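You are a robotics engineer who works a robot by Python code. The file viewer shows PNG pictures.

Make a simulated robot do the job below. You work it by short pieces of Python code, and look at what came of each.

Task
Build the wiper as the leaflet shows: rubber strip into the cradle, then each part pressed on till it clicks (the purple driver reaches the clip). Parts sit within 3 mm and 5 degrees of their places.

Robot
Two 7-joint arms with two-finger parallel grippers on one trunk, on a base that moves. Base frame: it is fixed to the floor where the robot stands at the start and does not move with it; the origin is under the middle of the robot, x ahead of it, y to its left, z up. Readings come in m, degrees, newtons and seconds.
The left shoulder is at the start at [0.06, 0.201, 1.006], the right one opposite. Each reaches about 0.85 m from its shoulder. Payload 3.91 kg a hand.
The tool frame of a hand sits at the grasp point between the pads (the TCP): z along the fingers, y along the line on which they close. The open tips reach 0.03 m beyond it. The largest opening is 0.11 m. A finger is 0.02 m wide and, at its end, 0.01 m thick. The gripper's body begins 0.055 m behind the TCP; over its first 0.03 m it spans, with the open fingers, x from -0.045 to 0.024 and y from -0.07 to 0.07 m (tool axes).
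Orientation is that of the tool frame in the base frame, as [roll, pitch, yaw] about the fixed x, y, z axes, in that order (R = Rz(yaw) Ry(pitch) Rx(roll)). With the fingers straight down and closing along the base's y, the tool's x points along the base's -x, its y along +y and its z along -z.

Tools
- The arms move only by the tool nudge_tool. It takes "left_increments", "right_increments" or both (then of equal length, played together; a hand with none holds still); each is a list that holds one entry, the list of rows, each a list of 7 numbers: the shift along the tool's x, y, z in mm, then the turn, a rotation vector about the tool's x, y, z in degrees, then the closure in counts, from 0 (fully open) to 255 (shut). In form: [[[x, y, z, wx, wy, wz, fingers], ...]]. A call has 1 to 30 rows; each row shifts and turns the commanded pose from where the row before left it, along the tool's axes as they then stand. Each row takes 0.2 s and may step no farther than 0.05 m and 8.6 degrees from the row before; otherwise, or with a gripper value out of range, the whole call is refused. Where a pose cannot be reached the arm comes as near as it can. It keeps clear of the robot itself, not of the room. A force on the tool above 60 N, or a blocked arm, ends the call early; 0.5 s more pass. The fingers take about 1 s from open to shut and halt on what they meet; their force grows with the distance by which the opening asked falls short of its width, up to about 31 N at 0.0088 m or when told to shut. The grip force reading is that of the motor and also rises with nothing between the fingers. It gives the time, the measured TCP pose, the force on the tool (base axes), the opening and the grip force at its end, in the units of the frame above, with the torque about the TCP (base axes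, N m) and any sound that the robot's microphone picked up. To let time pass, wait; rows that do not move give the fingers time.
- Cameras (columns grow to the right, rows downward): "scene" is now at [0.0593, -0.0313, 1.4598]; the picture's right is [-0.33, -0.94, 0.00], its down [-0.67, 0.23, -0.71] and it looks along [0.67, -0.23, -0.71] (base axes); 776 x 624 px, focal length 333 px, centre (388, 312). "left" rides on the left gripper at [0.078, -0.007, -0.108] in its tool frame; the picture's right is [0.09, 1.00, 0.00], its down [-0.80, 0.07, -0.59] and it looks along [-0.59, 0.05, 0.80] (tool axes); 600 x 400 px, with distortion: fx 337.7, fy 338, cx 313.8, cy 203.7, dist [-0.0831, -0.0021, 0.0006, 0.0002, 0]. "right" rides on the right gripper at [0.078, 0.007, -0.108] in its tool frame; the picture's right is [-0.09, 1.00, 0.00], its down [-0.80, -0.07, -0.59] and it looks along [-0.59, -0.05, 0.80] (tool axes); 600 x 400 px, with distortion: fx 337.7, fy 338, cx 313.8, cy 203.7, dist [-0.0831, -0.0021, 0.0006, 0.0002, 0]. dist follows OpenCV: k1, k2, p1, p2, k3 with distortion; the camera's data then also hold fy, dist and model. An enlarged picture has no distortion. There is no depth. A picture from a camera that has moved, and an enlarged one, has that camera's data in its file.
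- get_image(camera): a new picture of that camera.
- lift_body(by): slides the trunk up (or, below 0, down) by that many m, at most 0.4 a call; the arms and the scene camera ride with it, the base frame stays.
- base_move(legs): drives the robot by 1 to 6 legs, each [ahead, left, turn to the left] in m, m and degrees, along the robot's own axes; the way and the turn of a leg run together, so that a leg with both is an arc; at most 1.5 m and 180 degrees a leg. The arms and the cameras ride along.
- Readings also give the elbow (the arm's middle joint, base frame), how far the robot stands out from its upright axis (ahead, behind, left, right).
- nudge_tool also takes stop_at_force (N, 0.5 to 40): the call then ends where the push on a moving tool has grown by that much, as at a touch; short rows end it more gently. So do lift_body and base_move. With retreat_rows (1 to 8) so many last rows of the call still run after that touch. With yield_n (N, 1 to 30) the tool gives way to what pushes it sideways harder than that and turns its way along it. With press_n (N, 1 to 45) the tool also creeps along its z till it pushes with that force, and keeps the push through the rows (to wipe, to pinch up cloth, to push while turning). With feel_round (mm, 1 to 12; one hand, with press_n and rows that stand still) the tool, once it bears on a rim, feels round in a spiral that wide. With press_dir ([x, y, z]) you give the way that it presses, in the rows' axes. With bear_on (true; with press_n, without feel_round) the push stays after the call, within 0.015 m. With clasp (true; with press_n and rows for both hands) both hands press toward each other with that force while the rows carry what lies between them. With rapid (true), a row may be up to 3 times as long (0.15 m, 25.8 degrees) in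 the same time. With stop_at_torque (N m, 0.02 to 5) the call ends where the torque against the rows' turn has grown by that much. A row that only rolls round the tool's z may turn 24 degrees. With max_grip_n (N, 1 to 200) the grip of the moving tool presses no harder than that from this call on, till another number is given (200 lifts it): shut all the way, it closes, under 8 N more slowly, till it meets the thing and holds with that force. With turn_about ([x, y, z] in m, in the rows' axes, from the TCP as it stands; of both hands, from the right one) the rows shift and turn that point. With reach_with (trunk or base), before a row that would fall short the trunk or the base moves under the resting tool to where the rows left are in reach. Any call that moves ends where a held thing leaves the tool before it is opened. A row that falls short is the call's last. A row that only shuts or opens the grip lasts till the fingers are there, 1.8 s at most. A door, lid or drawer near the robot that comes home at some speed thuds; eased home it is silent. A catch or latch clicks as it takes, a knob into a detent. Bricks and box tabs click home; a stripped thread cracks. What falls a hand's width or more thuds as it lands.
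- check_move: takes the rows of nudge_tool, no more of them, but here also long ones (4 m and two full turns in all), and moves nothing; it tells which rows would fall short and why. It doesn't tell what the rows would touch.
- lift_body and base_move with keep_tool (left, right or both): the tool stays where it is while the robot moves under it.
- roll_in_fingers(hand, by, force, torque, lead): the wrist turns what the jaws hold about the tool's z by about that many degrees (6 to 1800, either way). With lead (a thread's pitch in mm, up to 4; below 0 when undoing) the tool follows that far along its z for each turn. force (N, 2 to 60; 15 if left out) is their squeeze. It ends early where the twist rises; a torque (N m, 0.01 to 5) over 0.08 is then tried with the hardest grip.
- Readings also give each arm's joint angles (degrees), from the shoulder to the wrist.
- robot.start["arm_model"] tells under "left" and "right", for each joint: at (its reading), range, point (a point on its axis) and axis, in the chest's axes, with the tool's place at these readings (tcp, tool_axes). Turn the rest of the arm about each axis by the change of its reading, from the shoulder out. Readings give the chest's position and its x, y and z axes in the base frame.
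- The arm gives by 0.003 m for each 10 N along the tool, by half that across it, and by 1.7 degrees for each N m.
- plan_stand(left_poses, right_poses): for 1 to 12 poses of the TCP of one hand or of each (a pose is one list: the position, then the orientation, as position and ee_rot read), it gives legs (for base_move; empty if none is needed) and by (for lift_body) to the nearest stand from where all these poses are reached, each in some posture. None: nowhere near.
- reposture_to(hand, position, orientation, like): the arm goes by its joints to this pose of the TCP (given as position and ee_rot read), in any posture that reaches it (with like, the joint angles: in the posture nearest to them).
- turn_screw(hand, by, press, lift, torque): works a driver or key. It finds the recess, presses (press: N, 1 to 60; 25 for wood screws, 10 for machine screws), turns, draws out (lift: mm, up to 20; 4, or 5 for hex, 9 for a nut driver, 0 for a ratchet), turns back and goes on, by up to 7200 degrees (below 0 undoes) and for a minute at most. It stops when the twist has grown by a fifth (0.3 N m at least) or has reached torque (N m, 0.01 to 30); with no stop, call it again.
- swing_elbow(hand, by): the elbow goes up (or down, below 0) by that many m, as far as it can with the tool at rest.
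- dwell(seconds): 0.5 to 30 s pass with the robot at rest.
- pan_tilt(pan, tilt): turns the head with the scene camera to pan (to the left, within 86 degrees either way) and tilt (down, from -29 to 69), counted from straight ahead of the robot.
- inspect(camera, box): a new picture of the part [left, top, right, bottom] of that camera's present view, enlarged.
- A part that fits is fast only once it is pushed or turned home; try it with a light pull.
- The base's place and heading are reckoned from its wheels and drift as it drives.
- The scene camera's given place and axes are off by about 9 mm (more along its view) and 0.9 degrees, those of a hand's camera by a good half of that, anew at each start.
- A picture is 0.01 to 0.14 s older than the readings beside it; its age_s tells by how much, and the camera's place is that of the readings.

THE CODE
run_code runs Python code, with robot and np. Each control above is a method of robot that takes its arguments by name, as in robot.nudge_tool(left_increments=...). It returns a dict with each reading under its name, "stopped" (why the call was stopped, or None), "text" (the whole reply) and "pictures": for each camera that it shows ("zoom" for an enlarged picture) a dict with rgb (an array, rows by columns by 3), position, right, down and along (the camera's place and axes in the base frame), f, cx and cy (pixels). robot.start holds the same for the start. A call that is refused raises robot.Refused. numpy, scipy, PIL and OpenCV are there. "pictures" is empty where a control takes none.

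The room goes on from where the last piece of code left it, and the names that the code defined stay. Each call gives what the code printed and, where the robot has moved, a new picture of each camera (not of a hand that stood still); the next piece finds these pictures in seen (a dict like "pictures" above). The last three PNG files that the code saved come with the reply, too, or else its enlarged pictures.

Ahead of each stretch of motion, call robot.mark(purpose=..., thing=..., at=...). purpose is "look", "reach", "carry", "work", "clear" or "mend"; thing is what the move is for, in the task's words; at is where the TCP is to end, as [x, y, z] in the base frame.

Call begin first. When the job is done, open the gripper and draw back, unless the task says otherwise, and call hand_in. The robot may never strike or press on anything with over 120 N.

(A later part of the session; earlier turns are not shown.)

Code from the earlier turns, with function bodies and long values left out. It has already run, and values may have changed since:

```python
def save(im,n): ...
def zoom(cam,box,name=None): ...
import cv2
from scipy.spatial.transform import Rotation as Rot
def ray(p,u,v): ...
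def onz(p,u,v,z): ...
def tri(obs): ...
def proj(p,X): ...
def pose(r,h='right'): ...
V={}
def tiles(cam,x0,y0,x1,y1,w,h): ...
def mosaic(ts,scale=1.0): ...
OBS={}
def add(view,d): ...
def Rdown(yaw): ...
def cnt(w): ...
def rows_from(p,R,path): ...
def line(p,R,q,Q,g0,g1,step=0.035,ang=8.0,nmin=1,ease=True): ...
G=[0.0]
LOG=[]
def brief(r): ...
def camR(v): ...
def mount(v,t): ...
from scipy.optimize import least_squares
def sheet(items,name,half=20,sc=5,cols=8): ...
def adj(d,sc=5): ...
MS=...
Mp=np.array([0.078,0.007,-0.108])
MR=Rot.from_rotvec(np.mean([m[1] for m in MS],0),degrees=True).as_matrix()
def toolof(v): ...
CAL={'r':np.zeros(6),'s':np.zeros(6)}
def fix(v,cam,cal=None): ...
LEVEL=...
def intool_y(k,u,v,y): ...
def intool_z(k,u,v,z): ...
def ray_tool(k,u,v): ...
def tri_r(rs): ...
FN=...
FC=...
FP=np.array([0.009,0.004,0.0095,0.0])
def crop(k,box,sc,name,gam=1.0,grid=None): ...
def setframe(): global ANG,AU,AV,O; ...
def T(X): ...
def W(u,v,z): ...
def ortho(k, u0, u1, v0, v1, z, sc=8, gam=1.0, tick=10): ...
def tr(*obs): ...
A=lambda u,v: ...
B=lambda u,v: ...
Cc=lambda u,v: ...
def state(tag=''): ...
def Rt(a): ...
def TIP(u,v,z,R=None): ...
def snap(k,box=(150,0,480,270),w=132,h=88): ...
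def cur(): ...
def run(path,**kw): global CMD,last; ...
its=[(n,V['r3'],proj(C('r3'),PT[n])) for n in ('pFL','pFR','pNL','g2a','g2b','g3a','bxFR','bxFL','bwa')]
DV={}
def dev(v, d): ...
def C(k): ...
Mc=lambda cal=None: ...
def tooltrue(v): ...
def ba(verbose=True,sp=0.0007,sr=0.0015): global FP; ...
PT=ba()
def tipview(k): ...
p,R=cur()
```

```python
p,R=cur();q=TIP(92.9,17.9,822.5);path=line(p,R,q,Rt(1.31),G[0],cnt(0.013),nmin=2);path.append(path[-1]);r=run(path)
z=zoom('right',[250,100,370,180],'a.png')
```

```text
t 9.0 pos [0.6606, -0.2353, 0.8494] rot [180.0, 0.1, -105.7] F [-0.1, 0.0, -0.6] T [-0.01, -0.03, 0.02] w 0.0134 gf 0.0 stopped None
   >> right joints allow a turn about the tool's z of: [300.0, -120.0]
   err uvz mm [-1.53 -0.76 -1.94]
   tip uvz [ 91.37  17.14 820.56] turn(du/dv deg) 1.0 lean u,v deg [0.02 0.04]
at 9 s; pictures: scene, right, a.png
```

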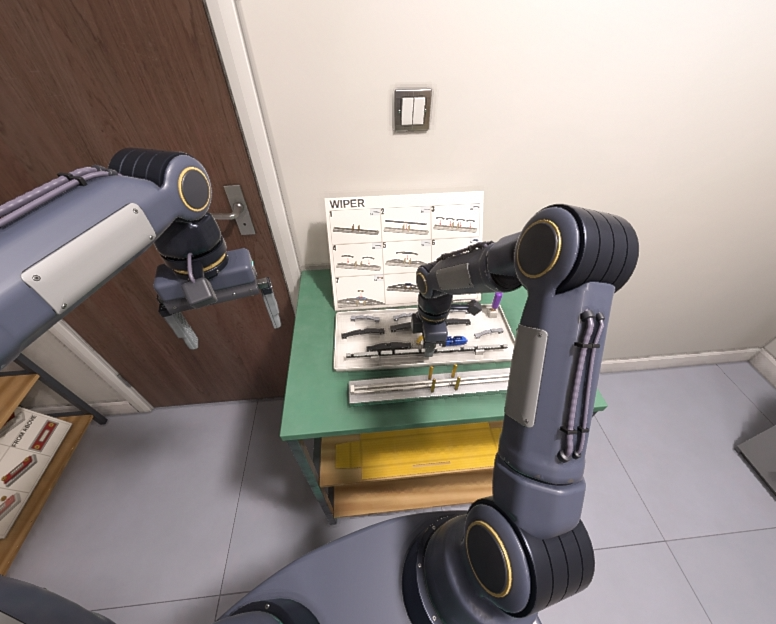

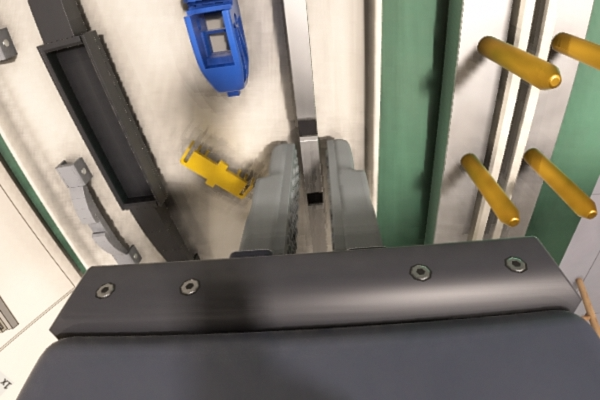

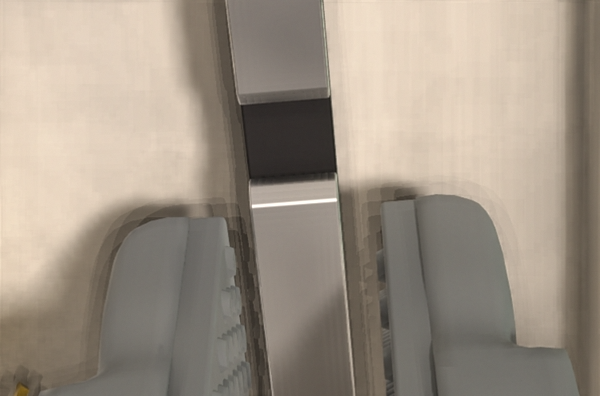

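```python
for c,t in LOG: print([l for l in t.split('\n') if l.startswith(('right_joint','right_elbow','chest pos'))])
last=robot.dwell(seconds=1.0);brief(last);state();print([l for l in last['text'].split('\n') if l.startswith(('right_joint','right_elbow','chest pos'))])
print(np.round([m[0] for m in MS],1));print(np.round([m[1] for m in MS],2))
```

```text
['right_joint angles: [-1.0, 23.0, -5.5, 89.9, -19.5, 66.7, -71.2]', 'right_elbow: [0.3696, -0.2538, 1.2975]', 'chest position: [0.1822, 0.0531, 1.0063]']
['right_joint angles: [2.5, 32.6, -6.8, 95.5, -20.8, 51.3, -69.1]', 'right_elbow: [0.4214, -0.2548, 1.2684]', 'chest position: [0.1813, 0.0546, 1.0064]']
['right_joint angles: [3.7, 33.7, -7.2, 97.1, -21.5, 47.8, -69.3]', 'right_elbow: [0.4268, -0.2544, 1.2657]', 'chest position: [0.1812, 0.0546, 1.0064]']
['right_joint angles: [3.6, 34.1, -7.1, 96.8, -21.5, 47.9, -69.4]', 'right_elbow: [0.4295, -0.2578, 1.2654]', 'chest position: [0.1813, 0.0545, 1.0064]']
t 10.0 pos [0.6606, -0.2354, 0.8495] rot [180.0, 0.1, -105.7] F [0.8, 0.8, -0.4] T [0.01, -0.01, -0.01] w 0.0134 gf 0.1 stopped None
 tip uvz [ 91.42  17.05 820.67] turn(du/dv deg) 1.01 lean u,v deg [0.03 0.05]
['right_joint angles: [3.6, 34.1, -7.1, 96.8, -21.5, 47.9, -69.4]', 'right_elbow: [0.4295, -0.2578, 1.2654]', 'chest position: [0.1812, 0.0546, 1.0064]']
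[[  76.6    7.5 -109.9]
 [  77.     8.4 -108.1]
 [  78.4    5.2 -108.1]
 [  77.4    6.6 -109.9]
 [  77.3    6.5 -110.5]
 [  78.7    6.9 -109.2]
 [  78.7    6.9 -109.2]]
[[-27.71 -30.16  91.53]
 [-27.65 -30.04  91.48]
 [-27.52 -30.09  91.51]
 [-27.54 -30.26  91.44]
 [-27.7  -30.12  91.65]
 [-27.55 -30.09  91.58]
 [-27.55 -30.1   91.58]]
at 10 s; pictures: scene
```

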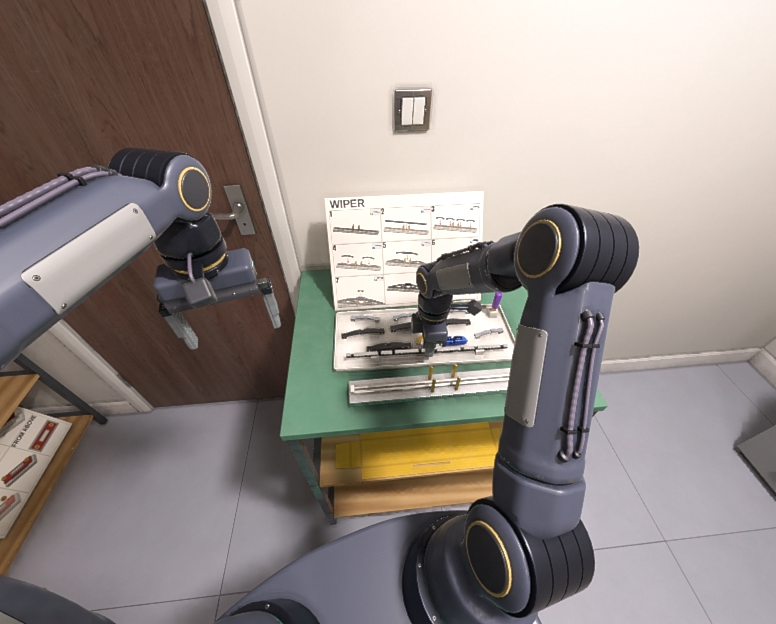

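```python
p,R=cur();q=TIP(92.7,17.8,822.2);path=[(q,Rt(1.2),G[0]),(q,Rt(1.2),G[0]),(q,Rt(1.2),255),(q,Rt(1.2),255)];r=run(path)
snap('r4',(230,0,390,260),106,71)
save(V['r4']['rgb'],'a.png')
save(np.vstack([ortho(k,75,110,-50,70,826.9,sc=12) for k in('r4','r3')]),'b.png')
```

```text
t 11.4 pos [0.6635, -0.2364, 0.8514] rot [179.9, -0.4, -105.8] F [-0.9, 0.2, -0.2] T [0.03, 0.01, -0.05] w 0.0071 gf 31.0 stopped None
   >> right joints allow a turn about the tool's z of: [300.0, -120.0]
   err uvz mm [ 0.4   1.13 -0.01]
   tip uvz [ 93.1   18.93 822.19] turn(du/dv deg) 1.09 lean u,v deg [-0.12 -0.37]
at 11 s; pictures: scene, right, a.png, b.png
```

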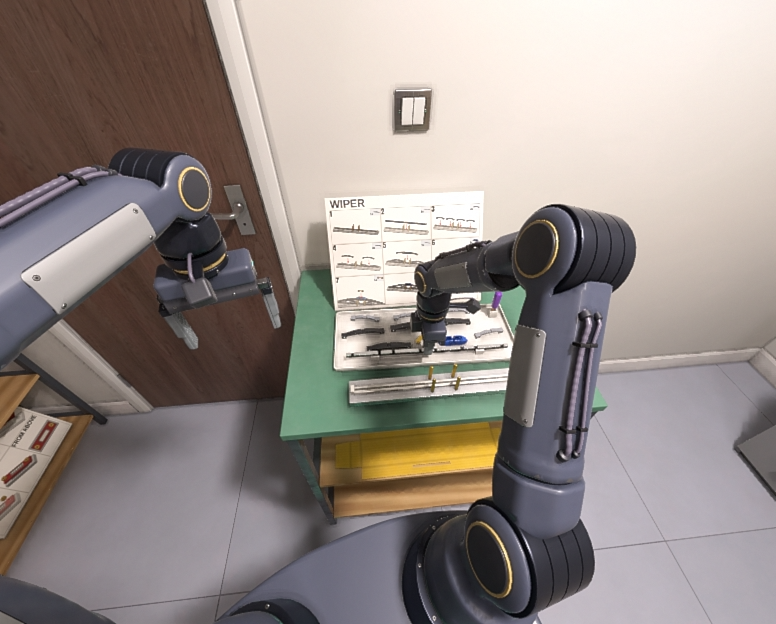

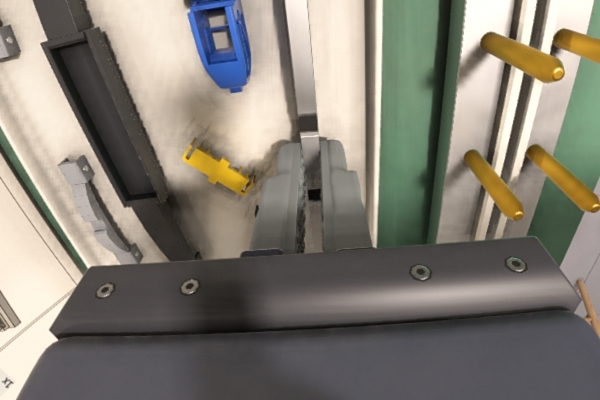

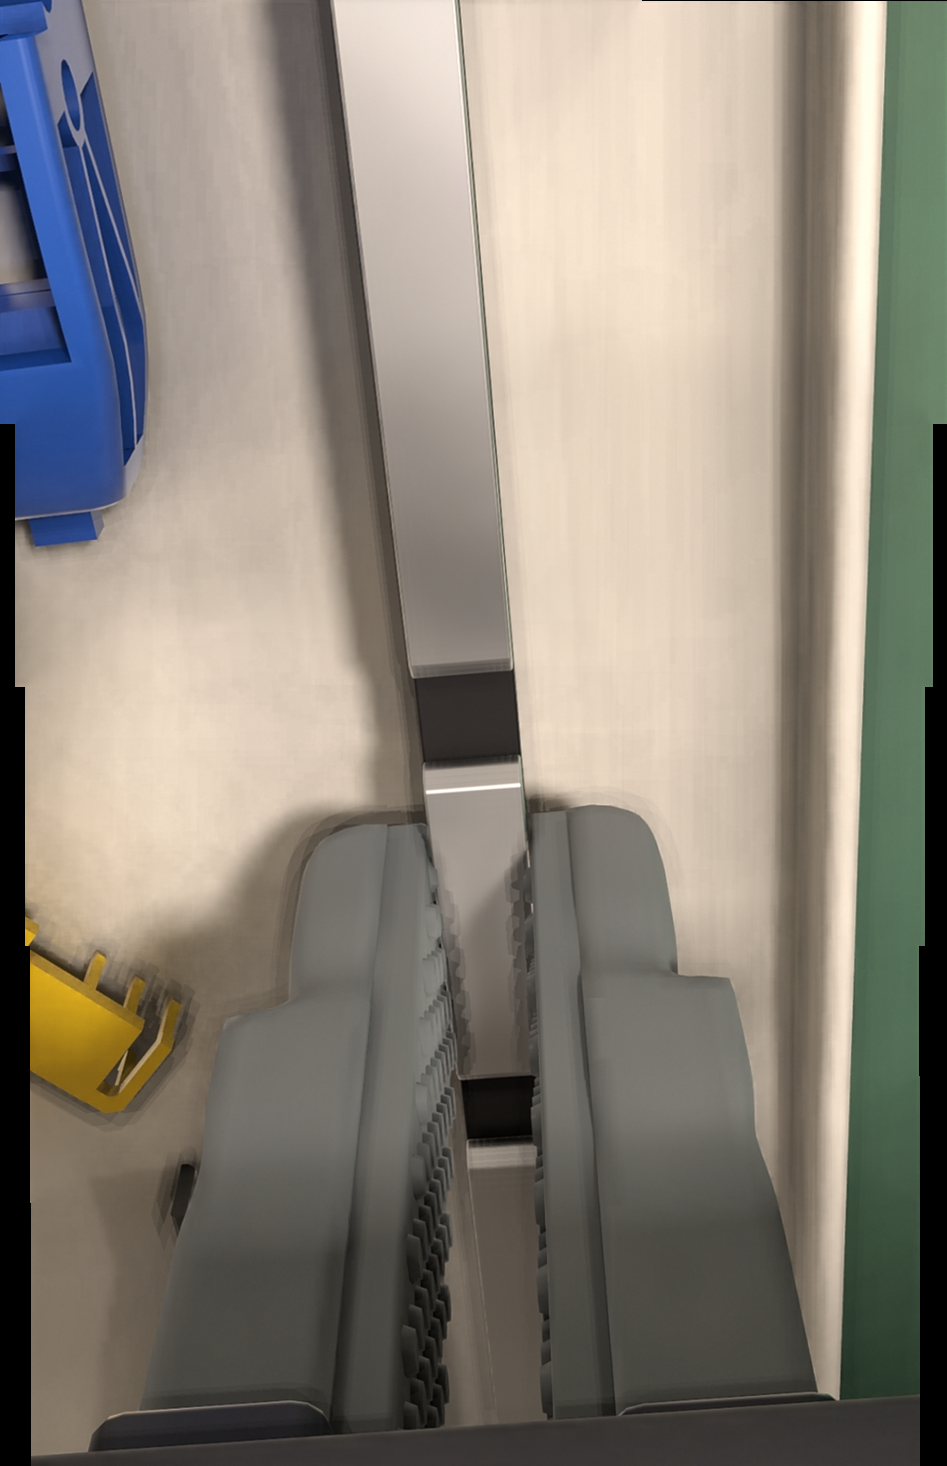

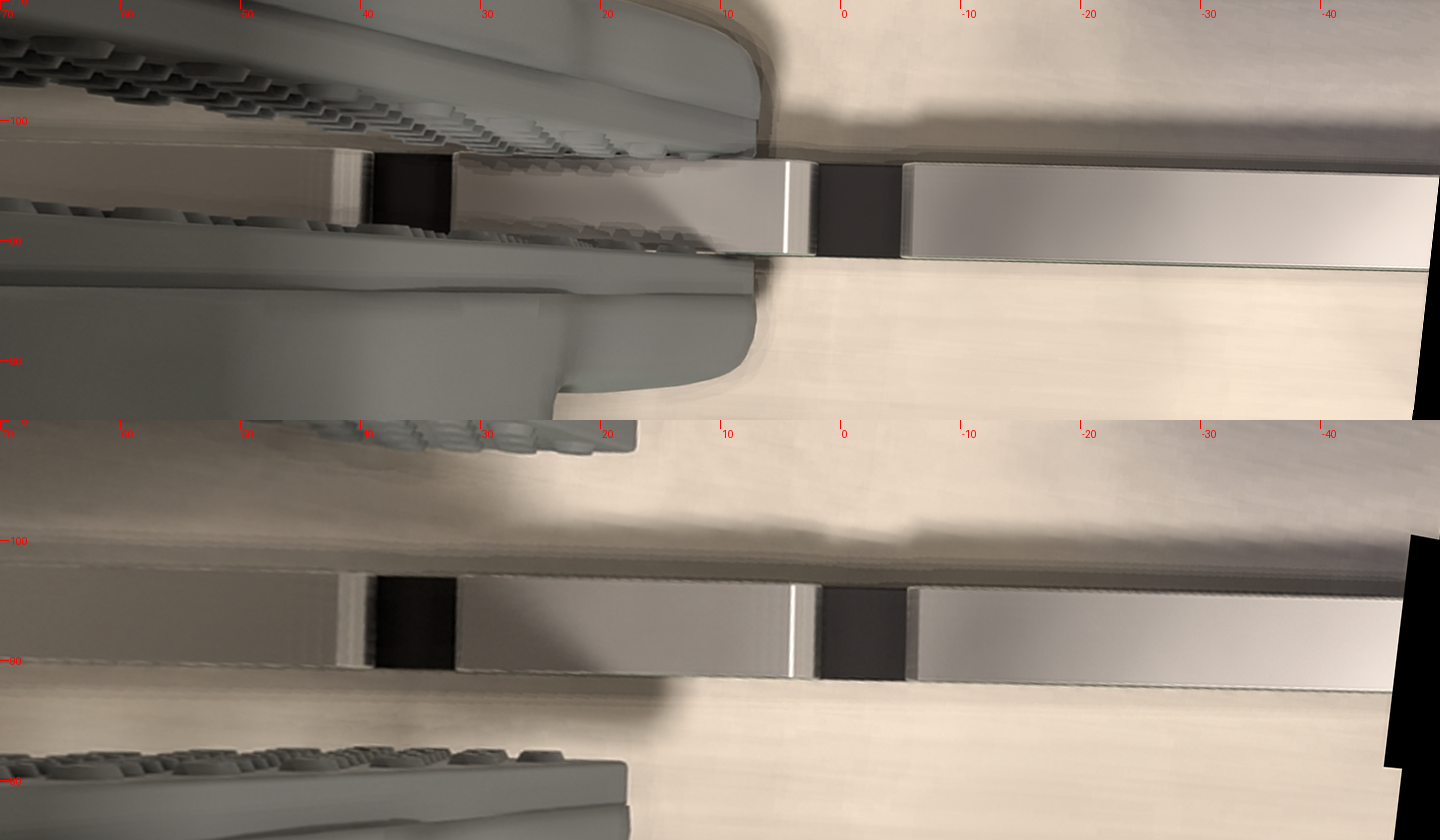

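```python
def arc(p,R,q,Q,ztop,g0,g1,rad=0.025,step=0.032,rad2=None,gspan=(0.15,0.85)):
    # up, across, down with round corners; turn and grip change on the way across
    a=np.array([p[0],p[1],max(ztop,p[2])]);b=np.array([q[0],q[1],max(ztop,q[2])]);L=np.linalg.norm(b-a);e=(b-a)/max(L,1e-9);up=np.array([0,0,1.])
    r1=min(rad,a[2]-p[2],L/2);r2=min(rad2 or rad,b[2]-q[2],L/2)
    bez=lambda A,B,Cc:[(1-t)**2*A+2*t*(1-t)*B+t*t*Cc for t in np.linspace(0,1,20)]
    P=np.array([p]+bez(a-up*r1,a,a+e*r1)+bez(b-e*r2,b,b-up*r2)+[q])
    s=np.r_[0,np.cumsum(np.linalg.norm(np.diff(P,axis=0),axis=1)+1e-9)];rv=Rot.from_matrix(R.T@Q).as_rotvec()
    s0=s[1];s1=s[-2]
    for n in range(4,31):
        t=np.arange(n+1)/n;x=(0.25*t+0.75*(3*t*t-2*t**3))*s[-1];f=np.clip((x-s0)/max(s1-s0,1e-6),0,1)
        if np.diff(x).max()<=step and np.diff(f).max()*np.degrees(np.linalg.norm(rv))<=8.0: break
    return [(np.array([np.interp(xx,s,P[:,i]) for i in range(3)]),R@Rot.from_rotvec(rv*ff).as_matrix(),g0+(g1-g0)*ff) for xx,ff in zip(x[1:],f[1:])]
def Rl(a,lu=0,lv=0):
    # turn a, with the fingers leaning by lu, lv degrees toward +u, +v
    return Rot.from_rotvec(np.radians(-lu)*AV+np.radians(lv)*AU).as_matrix()@Rt(a)
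Q=Rl(-0.2,0,-0.3);print(np.degrees([Q[:,2]@AU,Q[:,2]@AV]))
robot.mark(purpose='carry',thing='rubber strip',at=list(TIP(0,0.6,825)))
p,R=cur();path=arc(p,R,TIP(0,0.6,842,Q),Q,0.892+0.03,255,255,rad=0.025,rad2=0.012,step=0.025);path.append(path[-1])
print([T(x[0]).round(0).tolist() for x in path])
r=run(path)
snap('r5',(200,0,440,260),120,80);save(V['r5']['rgb'],'a.png')
V['s2']=mosaic(tiles('scene',335,345,550,410,128,103));save(V['s2']['rgb'],'b.png')
```

```text
[-0.  -0.3]
[[93.0, 19.0, 859.0], [93.0, 19.0, 872.0], [93.0, 19.0, 888.0], [92.0, 19.0, 908.0], [76.0, 16.0, 921.0], [54.0, 11.0, 922.0], [31.0, 7.0, 922.0], [10.0, 3.0, 922.0], [0.0, 1.0, 908.0], [0.0, 1.0, 892.0], [0.0, 1.0, 879.0], [0.0, 1.0, 872.0], [0.0, 1.0, 872.0]]
t 14.2 pos [0.5658, -0.2288, 0.8709] rot [179.6, -0.4, -104.8] F [-0.3, 0.2, -0.8] T [0.01, -0.02, 0.0] w 0.0071 gf 31.2 stopped None
   >> right joints allow a turn about the tool's z of: [320.0, -120.0]
   err uvz mm [-2.56 -1.01 -0.47]
   tip uvz [ -2.56  -0.41 841.53] turn(du/dv deg) -0.03 lean u,v deg [-0.37 -0.24]
at 14 s; pictures: scene, right, a.png, b.png
```

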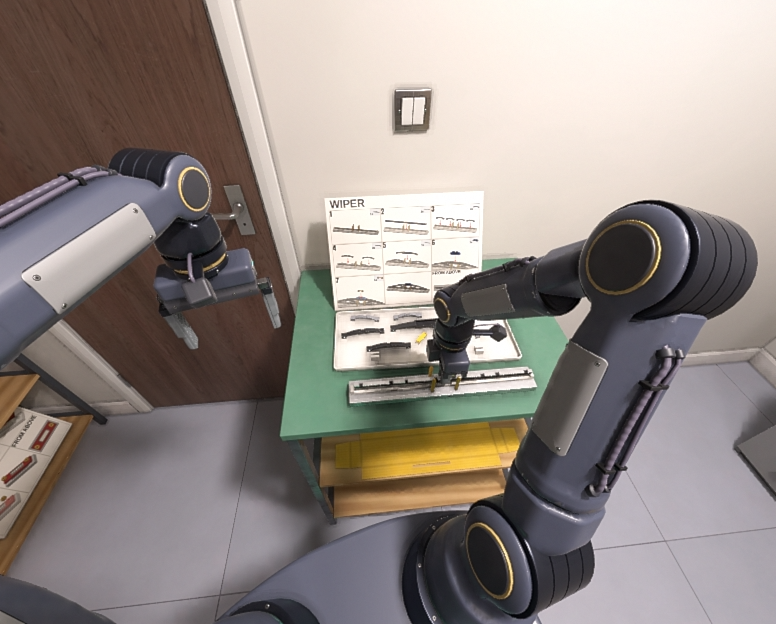

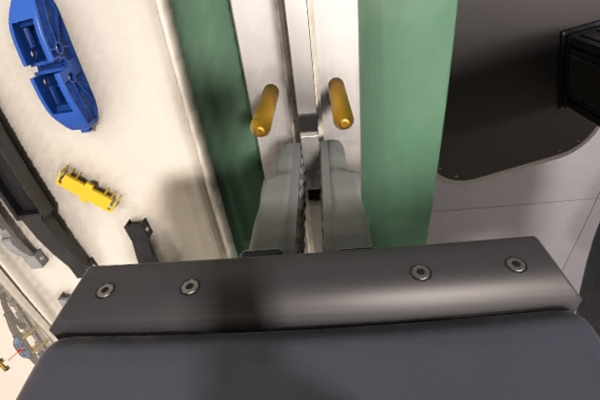

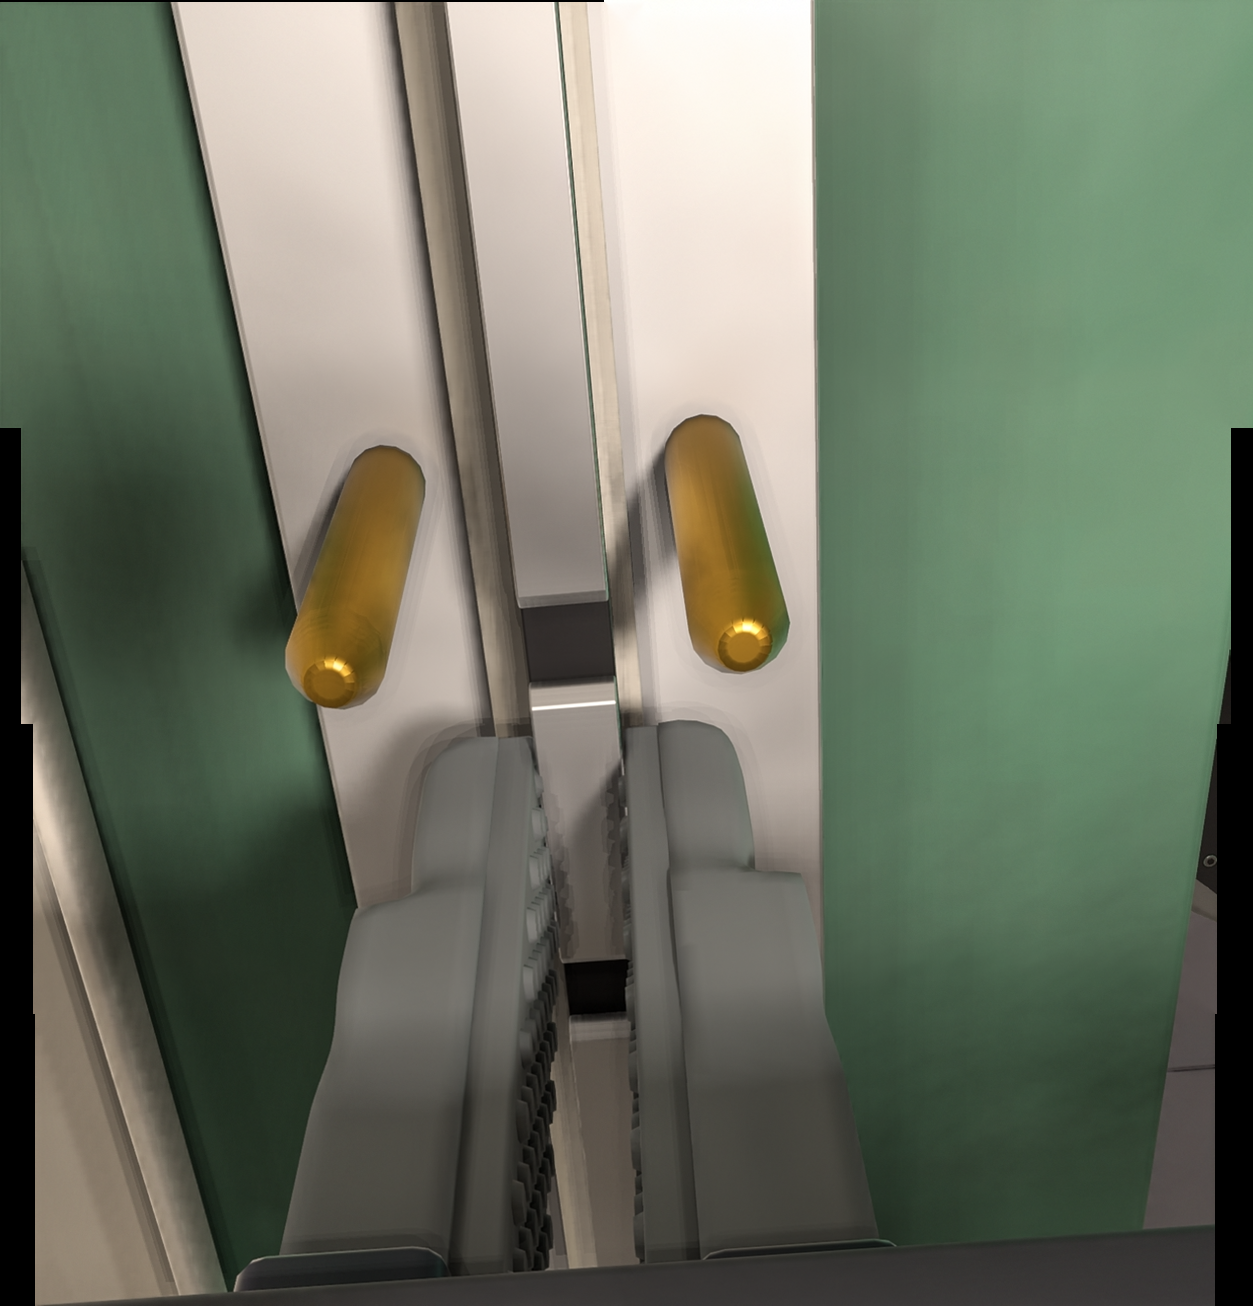

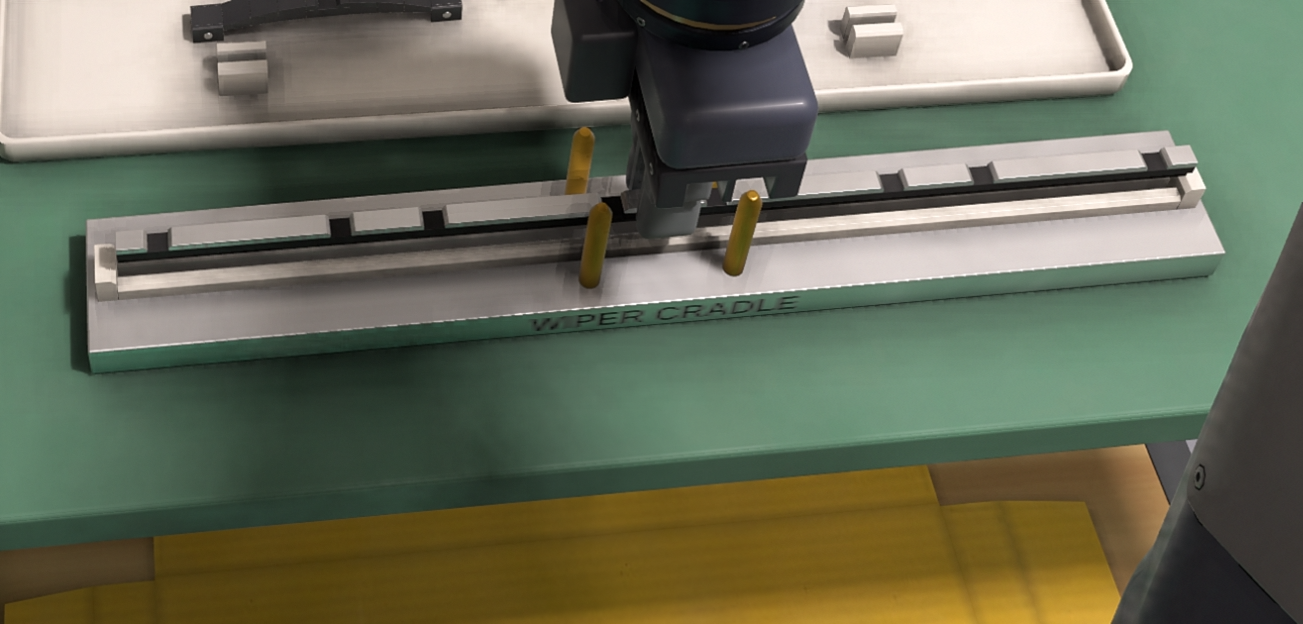

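```python
def locate(k,obs,sp=0.0007,sr=0.0012,s=0.12):
    # obs: list of (world point, pixel)
    v0=fix(V[k],k[0])
    def res(d):
        v=dev(v0,d);out=list(d[:3]/sp)+list(d[3:]/sr)
        for X,uv in obs: out+=list((proj(v,X)-uv)/v['f']*np.linalg.norm(X-v['position'])*1000/s)
        return np.array(out)
    so=least_squares(res,np.zeros(6),x_scale=0.001);DV[k]=so.x
    print(k,'dev',(so.x[:3]*1e3).round(2),np.degrees(so.x[3:]).round(2),'res',(so.fun[6:]*s).round(2));tipview(k)
print(proj(C('r5'),PT['pFR']),proj(C('r5'),PT['pNR']))
locate('r5',[(PT['pFR'],(330,685)),(PT['pNR'],(744,647))])
save(np.vstack([ortho('r5',-15,15,-70,40,846.2,sc=12),ortho('r5',-30,30,-70,40,817,sc=12),ortho('r5',-15,15,-70,40,823.6,sc=12)]),'a.png')
save(np.vstack([np.hstack([ortho('s2',-25,20,165,220,z,sc=12),ortho('s2',-25,20,-220,-165,z,sc=12)]) for z in(846.2,823.6,817)]),'b.png')
```

```text
[319.1832 694.4983] [735.1156 656.5629]
r5 dev [0.82 0.18 0.65] [ 0.01 -0.02 -0.01] res [-0.06  0.01  0.04  0.01]
r5 tip [ -1.77   0.   842.2 ] turn -0.02 lean [-0.36 -0.23]
at 14 s; pictures: a.png, b.png
```

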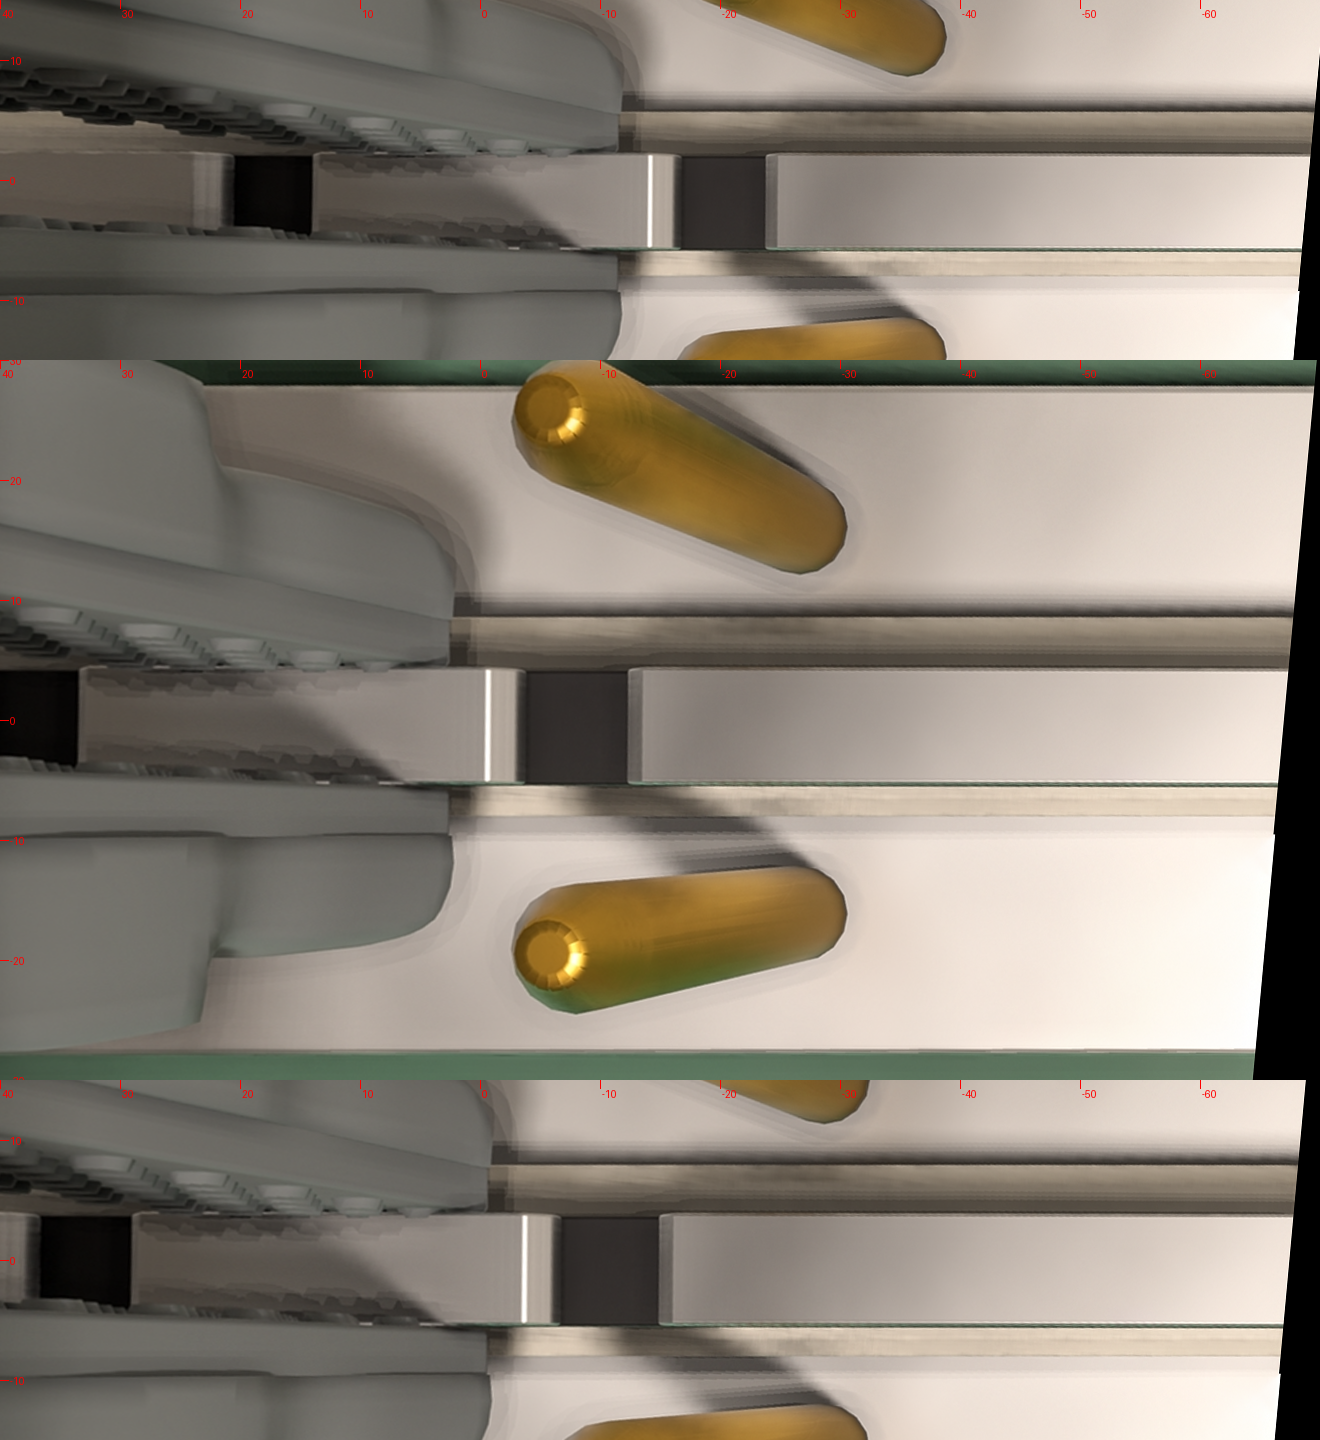

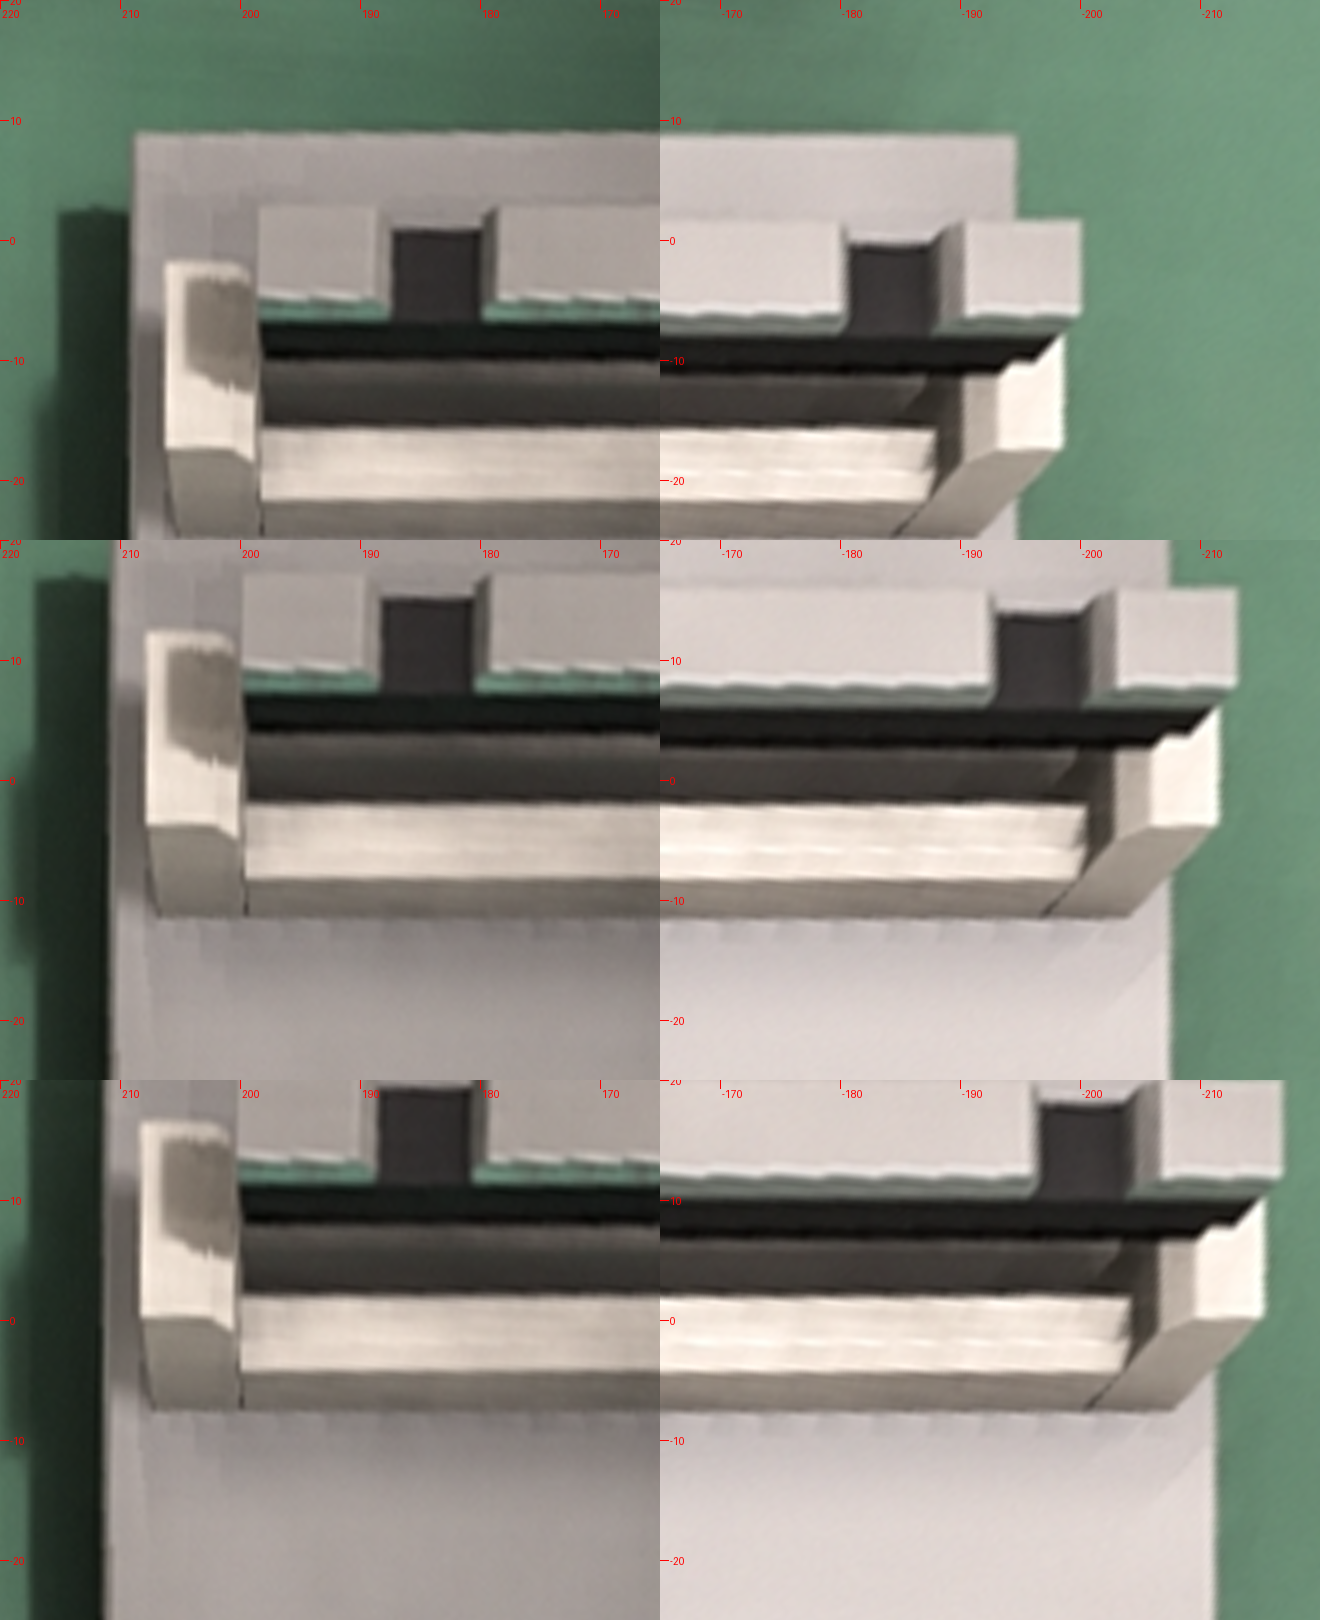

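```python
def relpath(du,dv,dz,da=0,n=3,g=None,hold=1,lat=0.6,dlu=0,dlv=0):
    p,R=cur();g=G[0] if g is None else g;tip=p+R[:,2]*0.03;path=[]
    for i in range(1,n+1):
        t=i/n;f=min(1,t/lat)
        Q=Rot.from_rotvec(np.radians(-da*f)*np.array([0,0,1.])+np.radians(-dlu*f)*AV+np.radians(dlv*f)*AU).as_matrix()@R
        path.append((tip+(AU*du*f+AV*dv*f+np.array([0,0,dz*t]))/1000-Q[:,2]*0.03,Q,G[0]+(g-G[0])*t))
    return path+[path[-1]]*hold
def rel(*a,kw={},**k): return run(relpath(*a,**k),**kw)
r=rel(1.8,0.6,-9,-0.15,n=4,kw=dict(stop_at_force=4))
snap('r6',(230,60,400,200),100,67)
V['s3']=mosaic(tiles('scene',335,345,550,410,128,103))
its=[(n,V['r6'],proj(C('r6'),PT[n])) for n in('pFR','pNR')];sheet(its,'a.png',half=40,sc=4)
save(np.hstack([ortho('s3',-25,20,165,220,837.7,sc=12),ortho('s3',-25,20,-220,-165,837.7,sc=12)]),'b.png')
```

```text
t 15.7 pos [0.5698, -0.23, 0.8658] rot [179.5, -0.8, -104.9] F [0.3, -0.2, -0.3] T [-0.02, 0.0, 0.04] w 0.0071 gf 31.2 stopped stopped in row 5 (right hand): the force on the tool changed by as much as was asked; the commanded pose now lies on the row's line, as far along as the tool got
   >> right joints allow a turn about the tool's z of: [320.0, -120.0] | stopped in row 5 (right hand): the force on the tool changed by as much as was asked; the commanded pose now lies on the row's line, as far along as the tool got
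   err uvz mm [1.77 0.05 3.48]
   tip uvz [  1.01   0.24 836.01] turn(du/dv deg) 0.18 lean u,v deg [-0.47 -0.77]
at 16 s; pictures: scene, right, a.png, b.png
```

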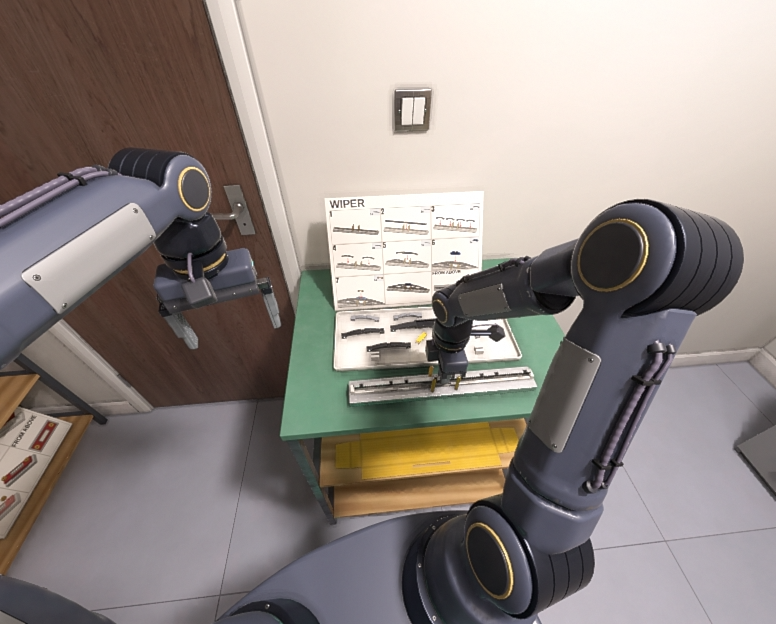

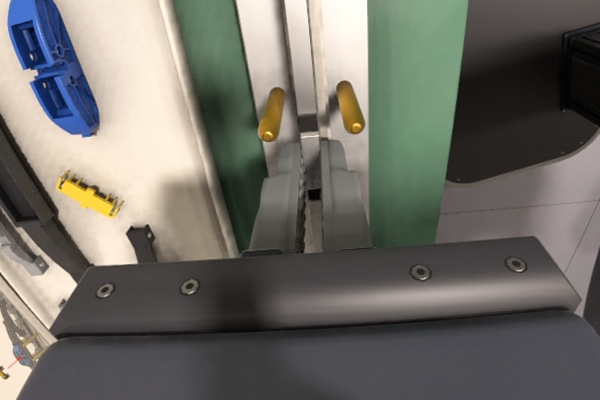

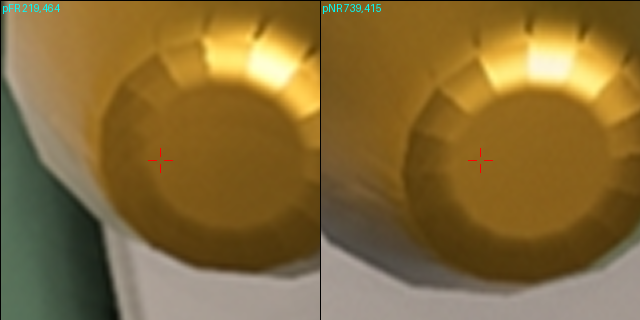

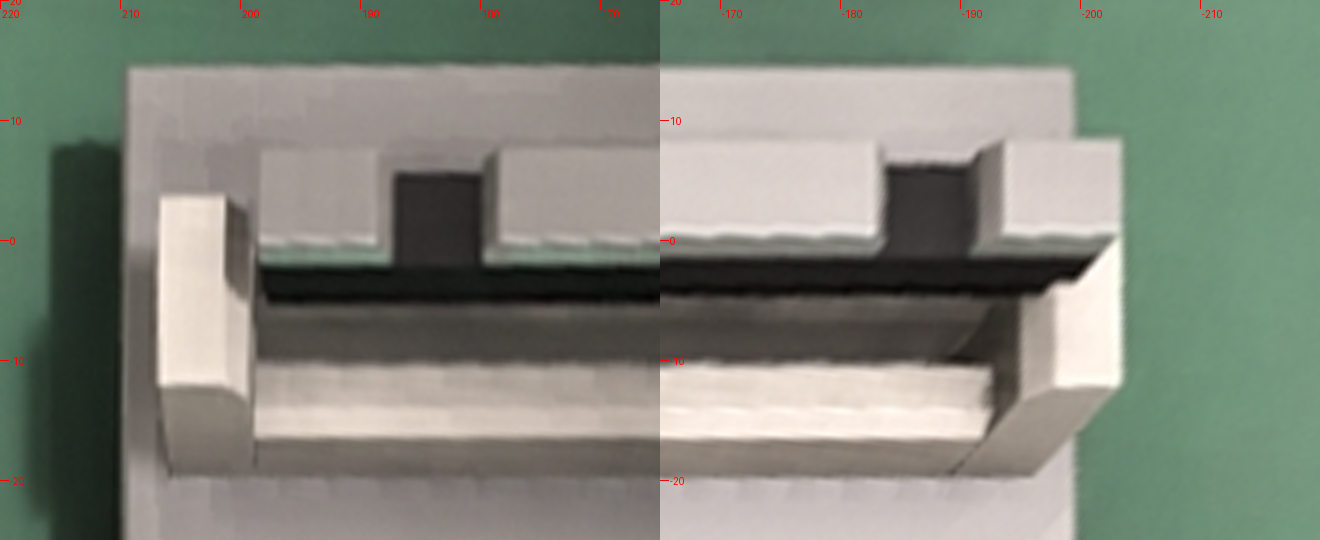

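```python
locate('r6',[(PT['pFR'],its[0][2]+np.array([70,-5])/4),(PT['pNR'],its[1][2]+np.array([52,2])/4)])
z=T(tooltrue(C('r6'))[0])[2]-30+4.7
save(np.vstack([ortho('r6',-12,12,-50,30,z,sc=14),ortho('r6',-12,12,-50,30,823.6,sc=14)]),'a.png')
zoom('scene',[505,355,545,387],'b.png');zoom('scene',[340,370,380,402],'c.png')
```

```text
r6 dev [ 0.75 -0.53  0.57] [-0.01 -0.02 -0.  ] res [-0.08  0.05  0.05 -0.04]
r6 tip [  1.92  -0.08 836.58] turn 0.18 lean [-0.45 -0.77]
at 16 s; pictures: a.png, b.png, c.png
```

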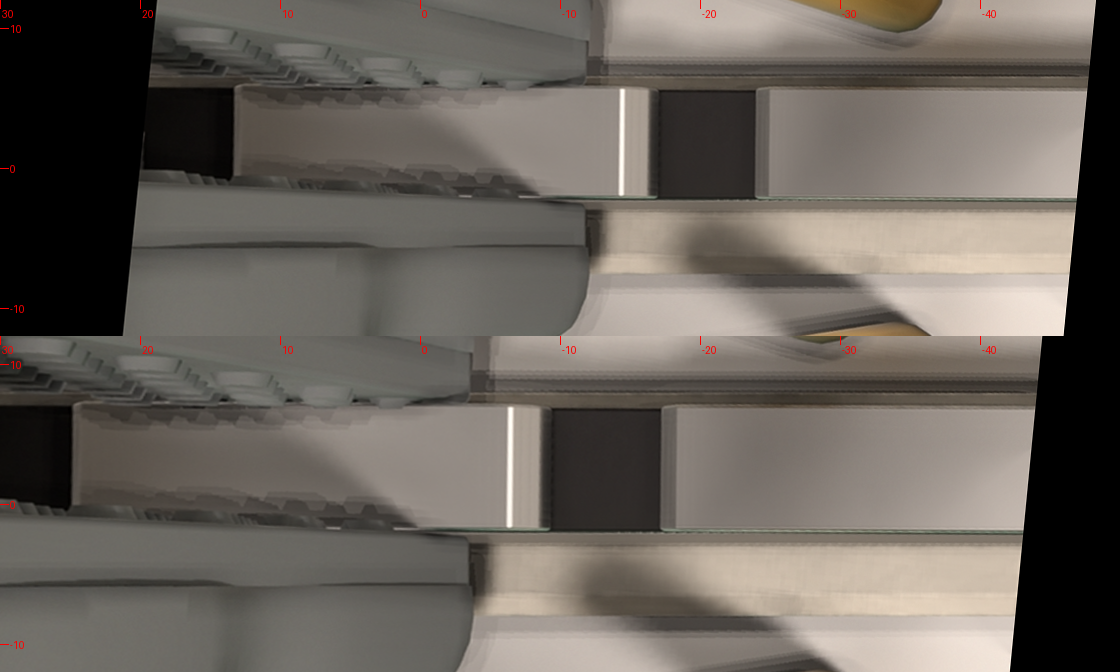

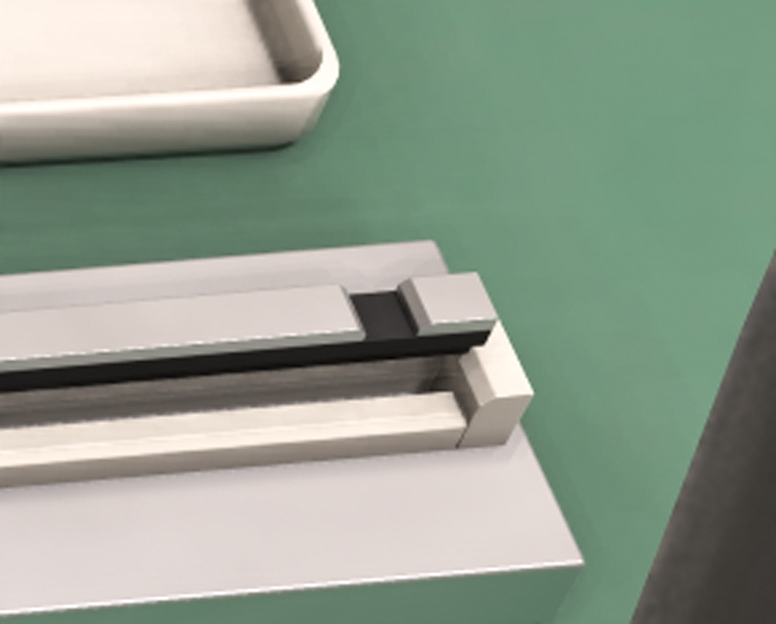

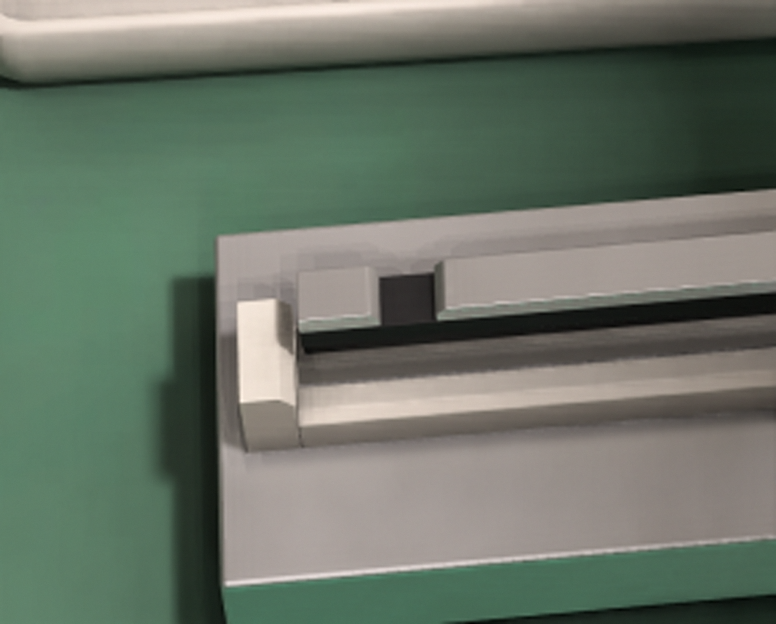

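```python
def posts_auto(k,names=('pFR','pNR','pFL','pNL'),show='a.png'):
    its=[]
    for n in names:
        uv=proj(C(k),PT[n]);H,Wd=V[k]['rgb'].shape[:2]
        if 20<uv[0]<Wd-20 and 20<uv[1]<H-20: its.append((n,V[k],uv))
    sheet(its,show,half=40,sc=4);return its
SYS=np.array([0.00078,-0.00015,0.0006,0,0,0])
r=rel(-1.7,0.7,-1.0,-0.15,n=2,hold=3,lat=1.0,dlv=0.4,dlu=0.2)
snap('r7',(230,60,400,200),100,67);DV['r7']=SYS;tipview('r7')
V['s4']=mosaic(tiles('scene',335,345,550,410,128,103))
its=posts_auto('r7',('pFR','pNR'))
z=T(tooltrue(C('r7'))[0])[2]-30+4.7
save(np.hstack([ortho('s4',-25,20,165,220,z,sc=12),ortho('s4',-25,20,-220,-165,z,sc=12)]),'b.png')
```

```text
t 16.7 pos [0.5682, -0.2297, 0.8646] rot [179.6, -0.8, -104.9] F [-0.1, 1.2, 0.4] T [-0.25, 0.07, 0.07] w 0.0071 gf 31.1 stopped None
   >> right joints allow a turn about the tool's z of: [320.0, -120.0]
   err uvz mm [ 0.6  -0.11  0.72]
   tip uvz [ -0.09   0.83 835.73] turn(du/dv deg) 0.12 lean u,v deg [-0.45 -0.75]
r7 tip [  0.7    0.89 836.33] turn 0.12 lean [-0.45 -0.75]
at 17 s; pictures: scene, a.png, b.png
```

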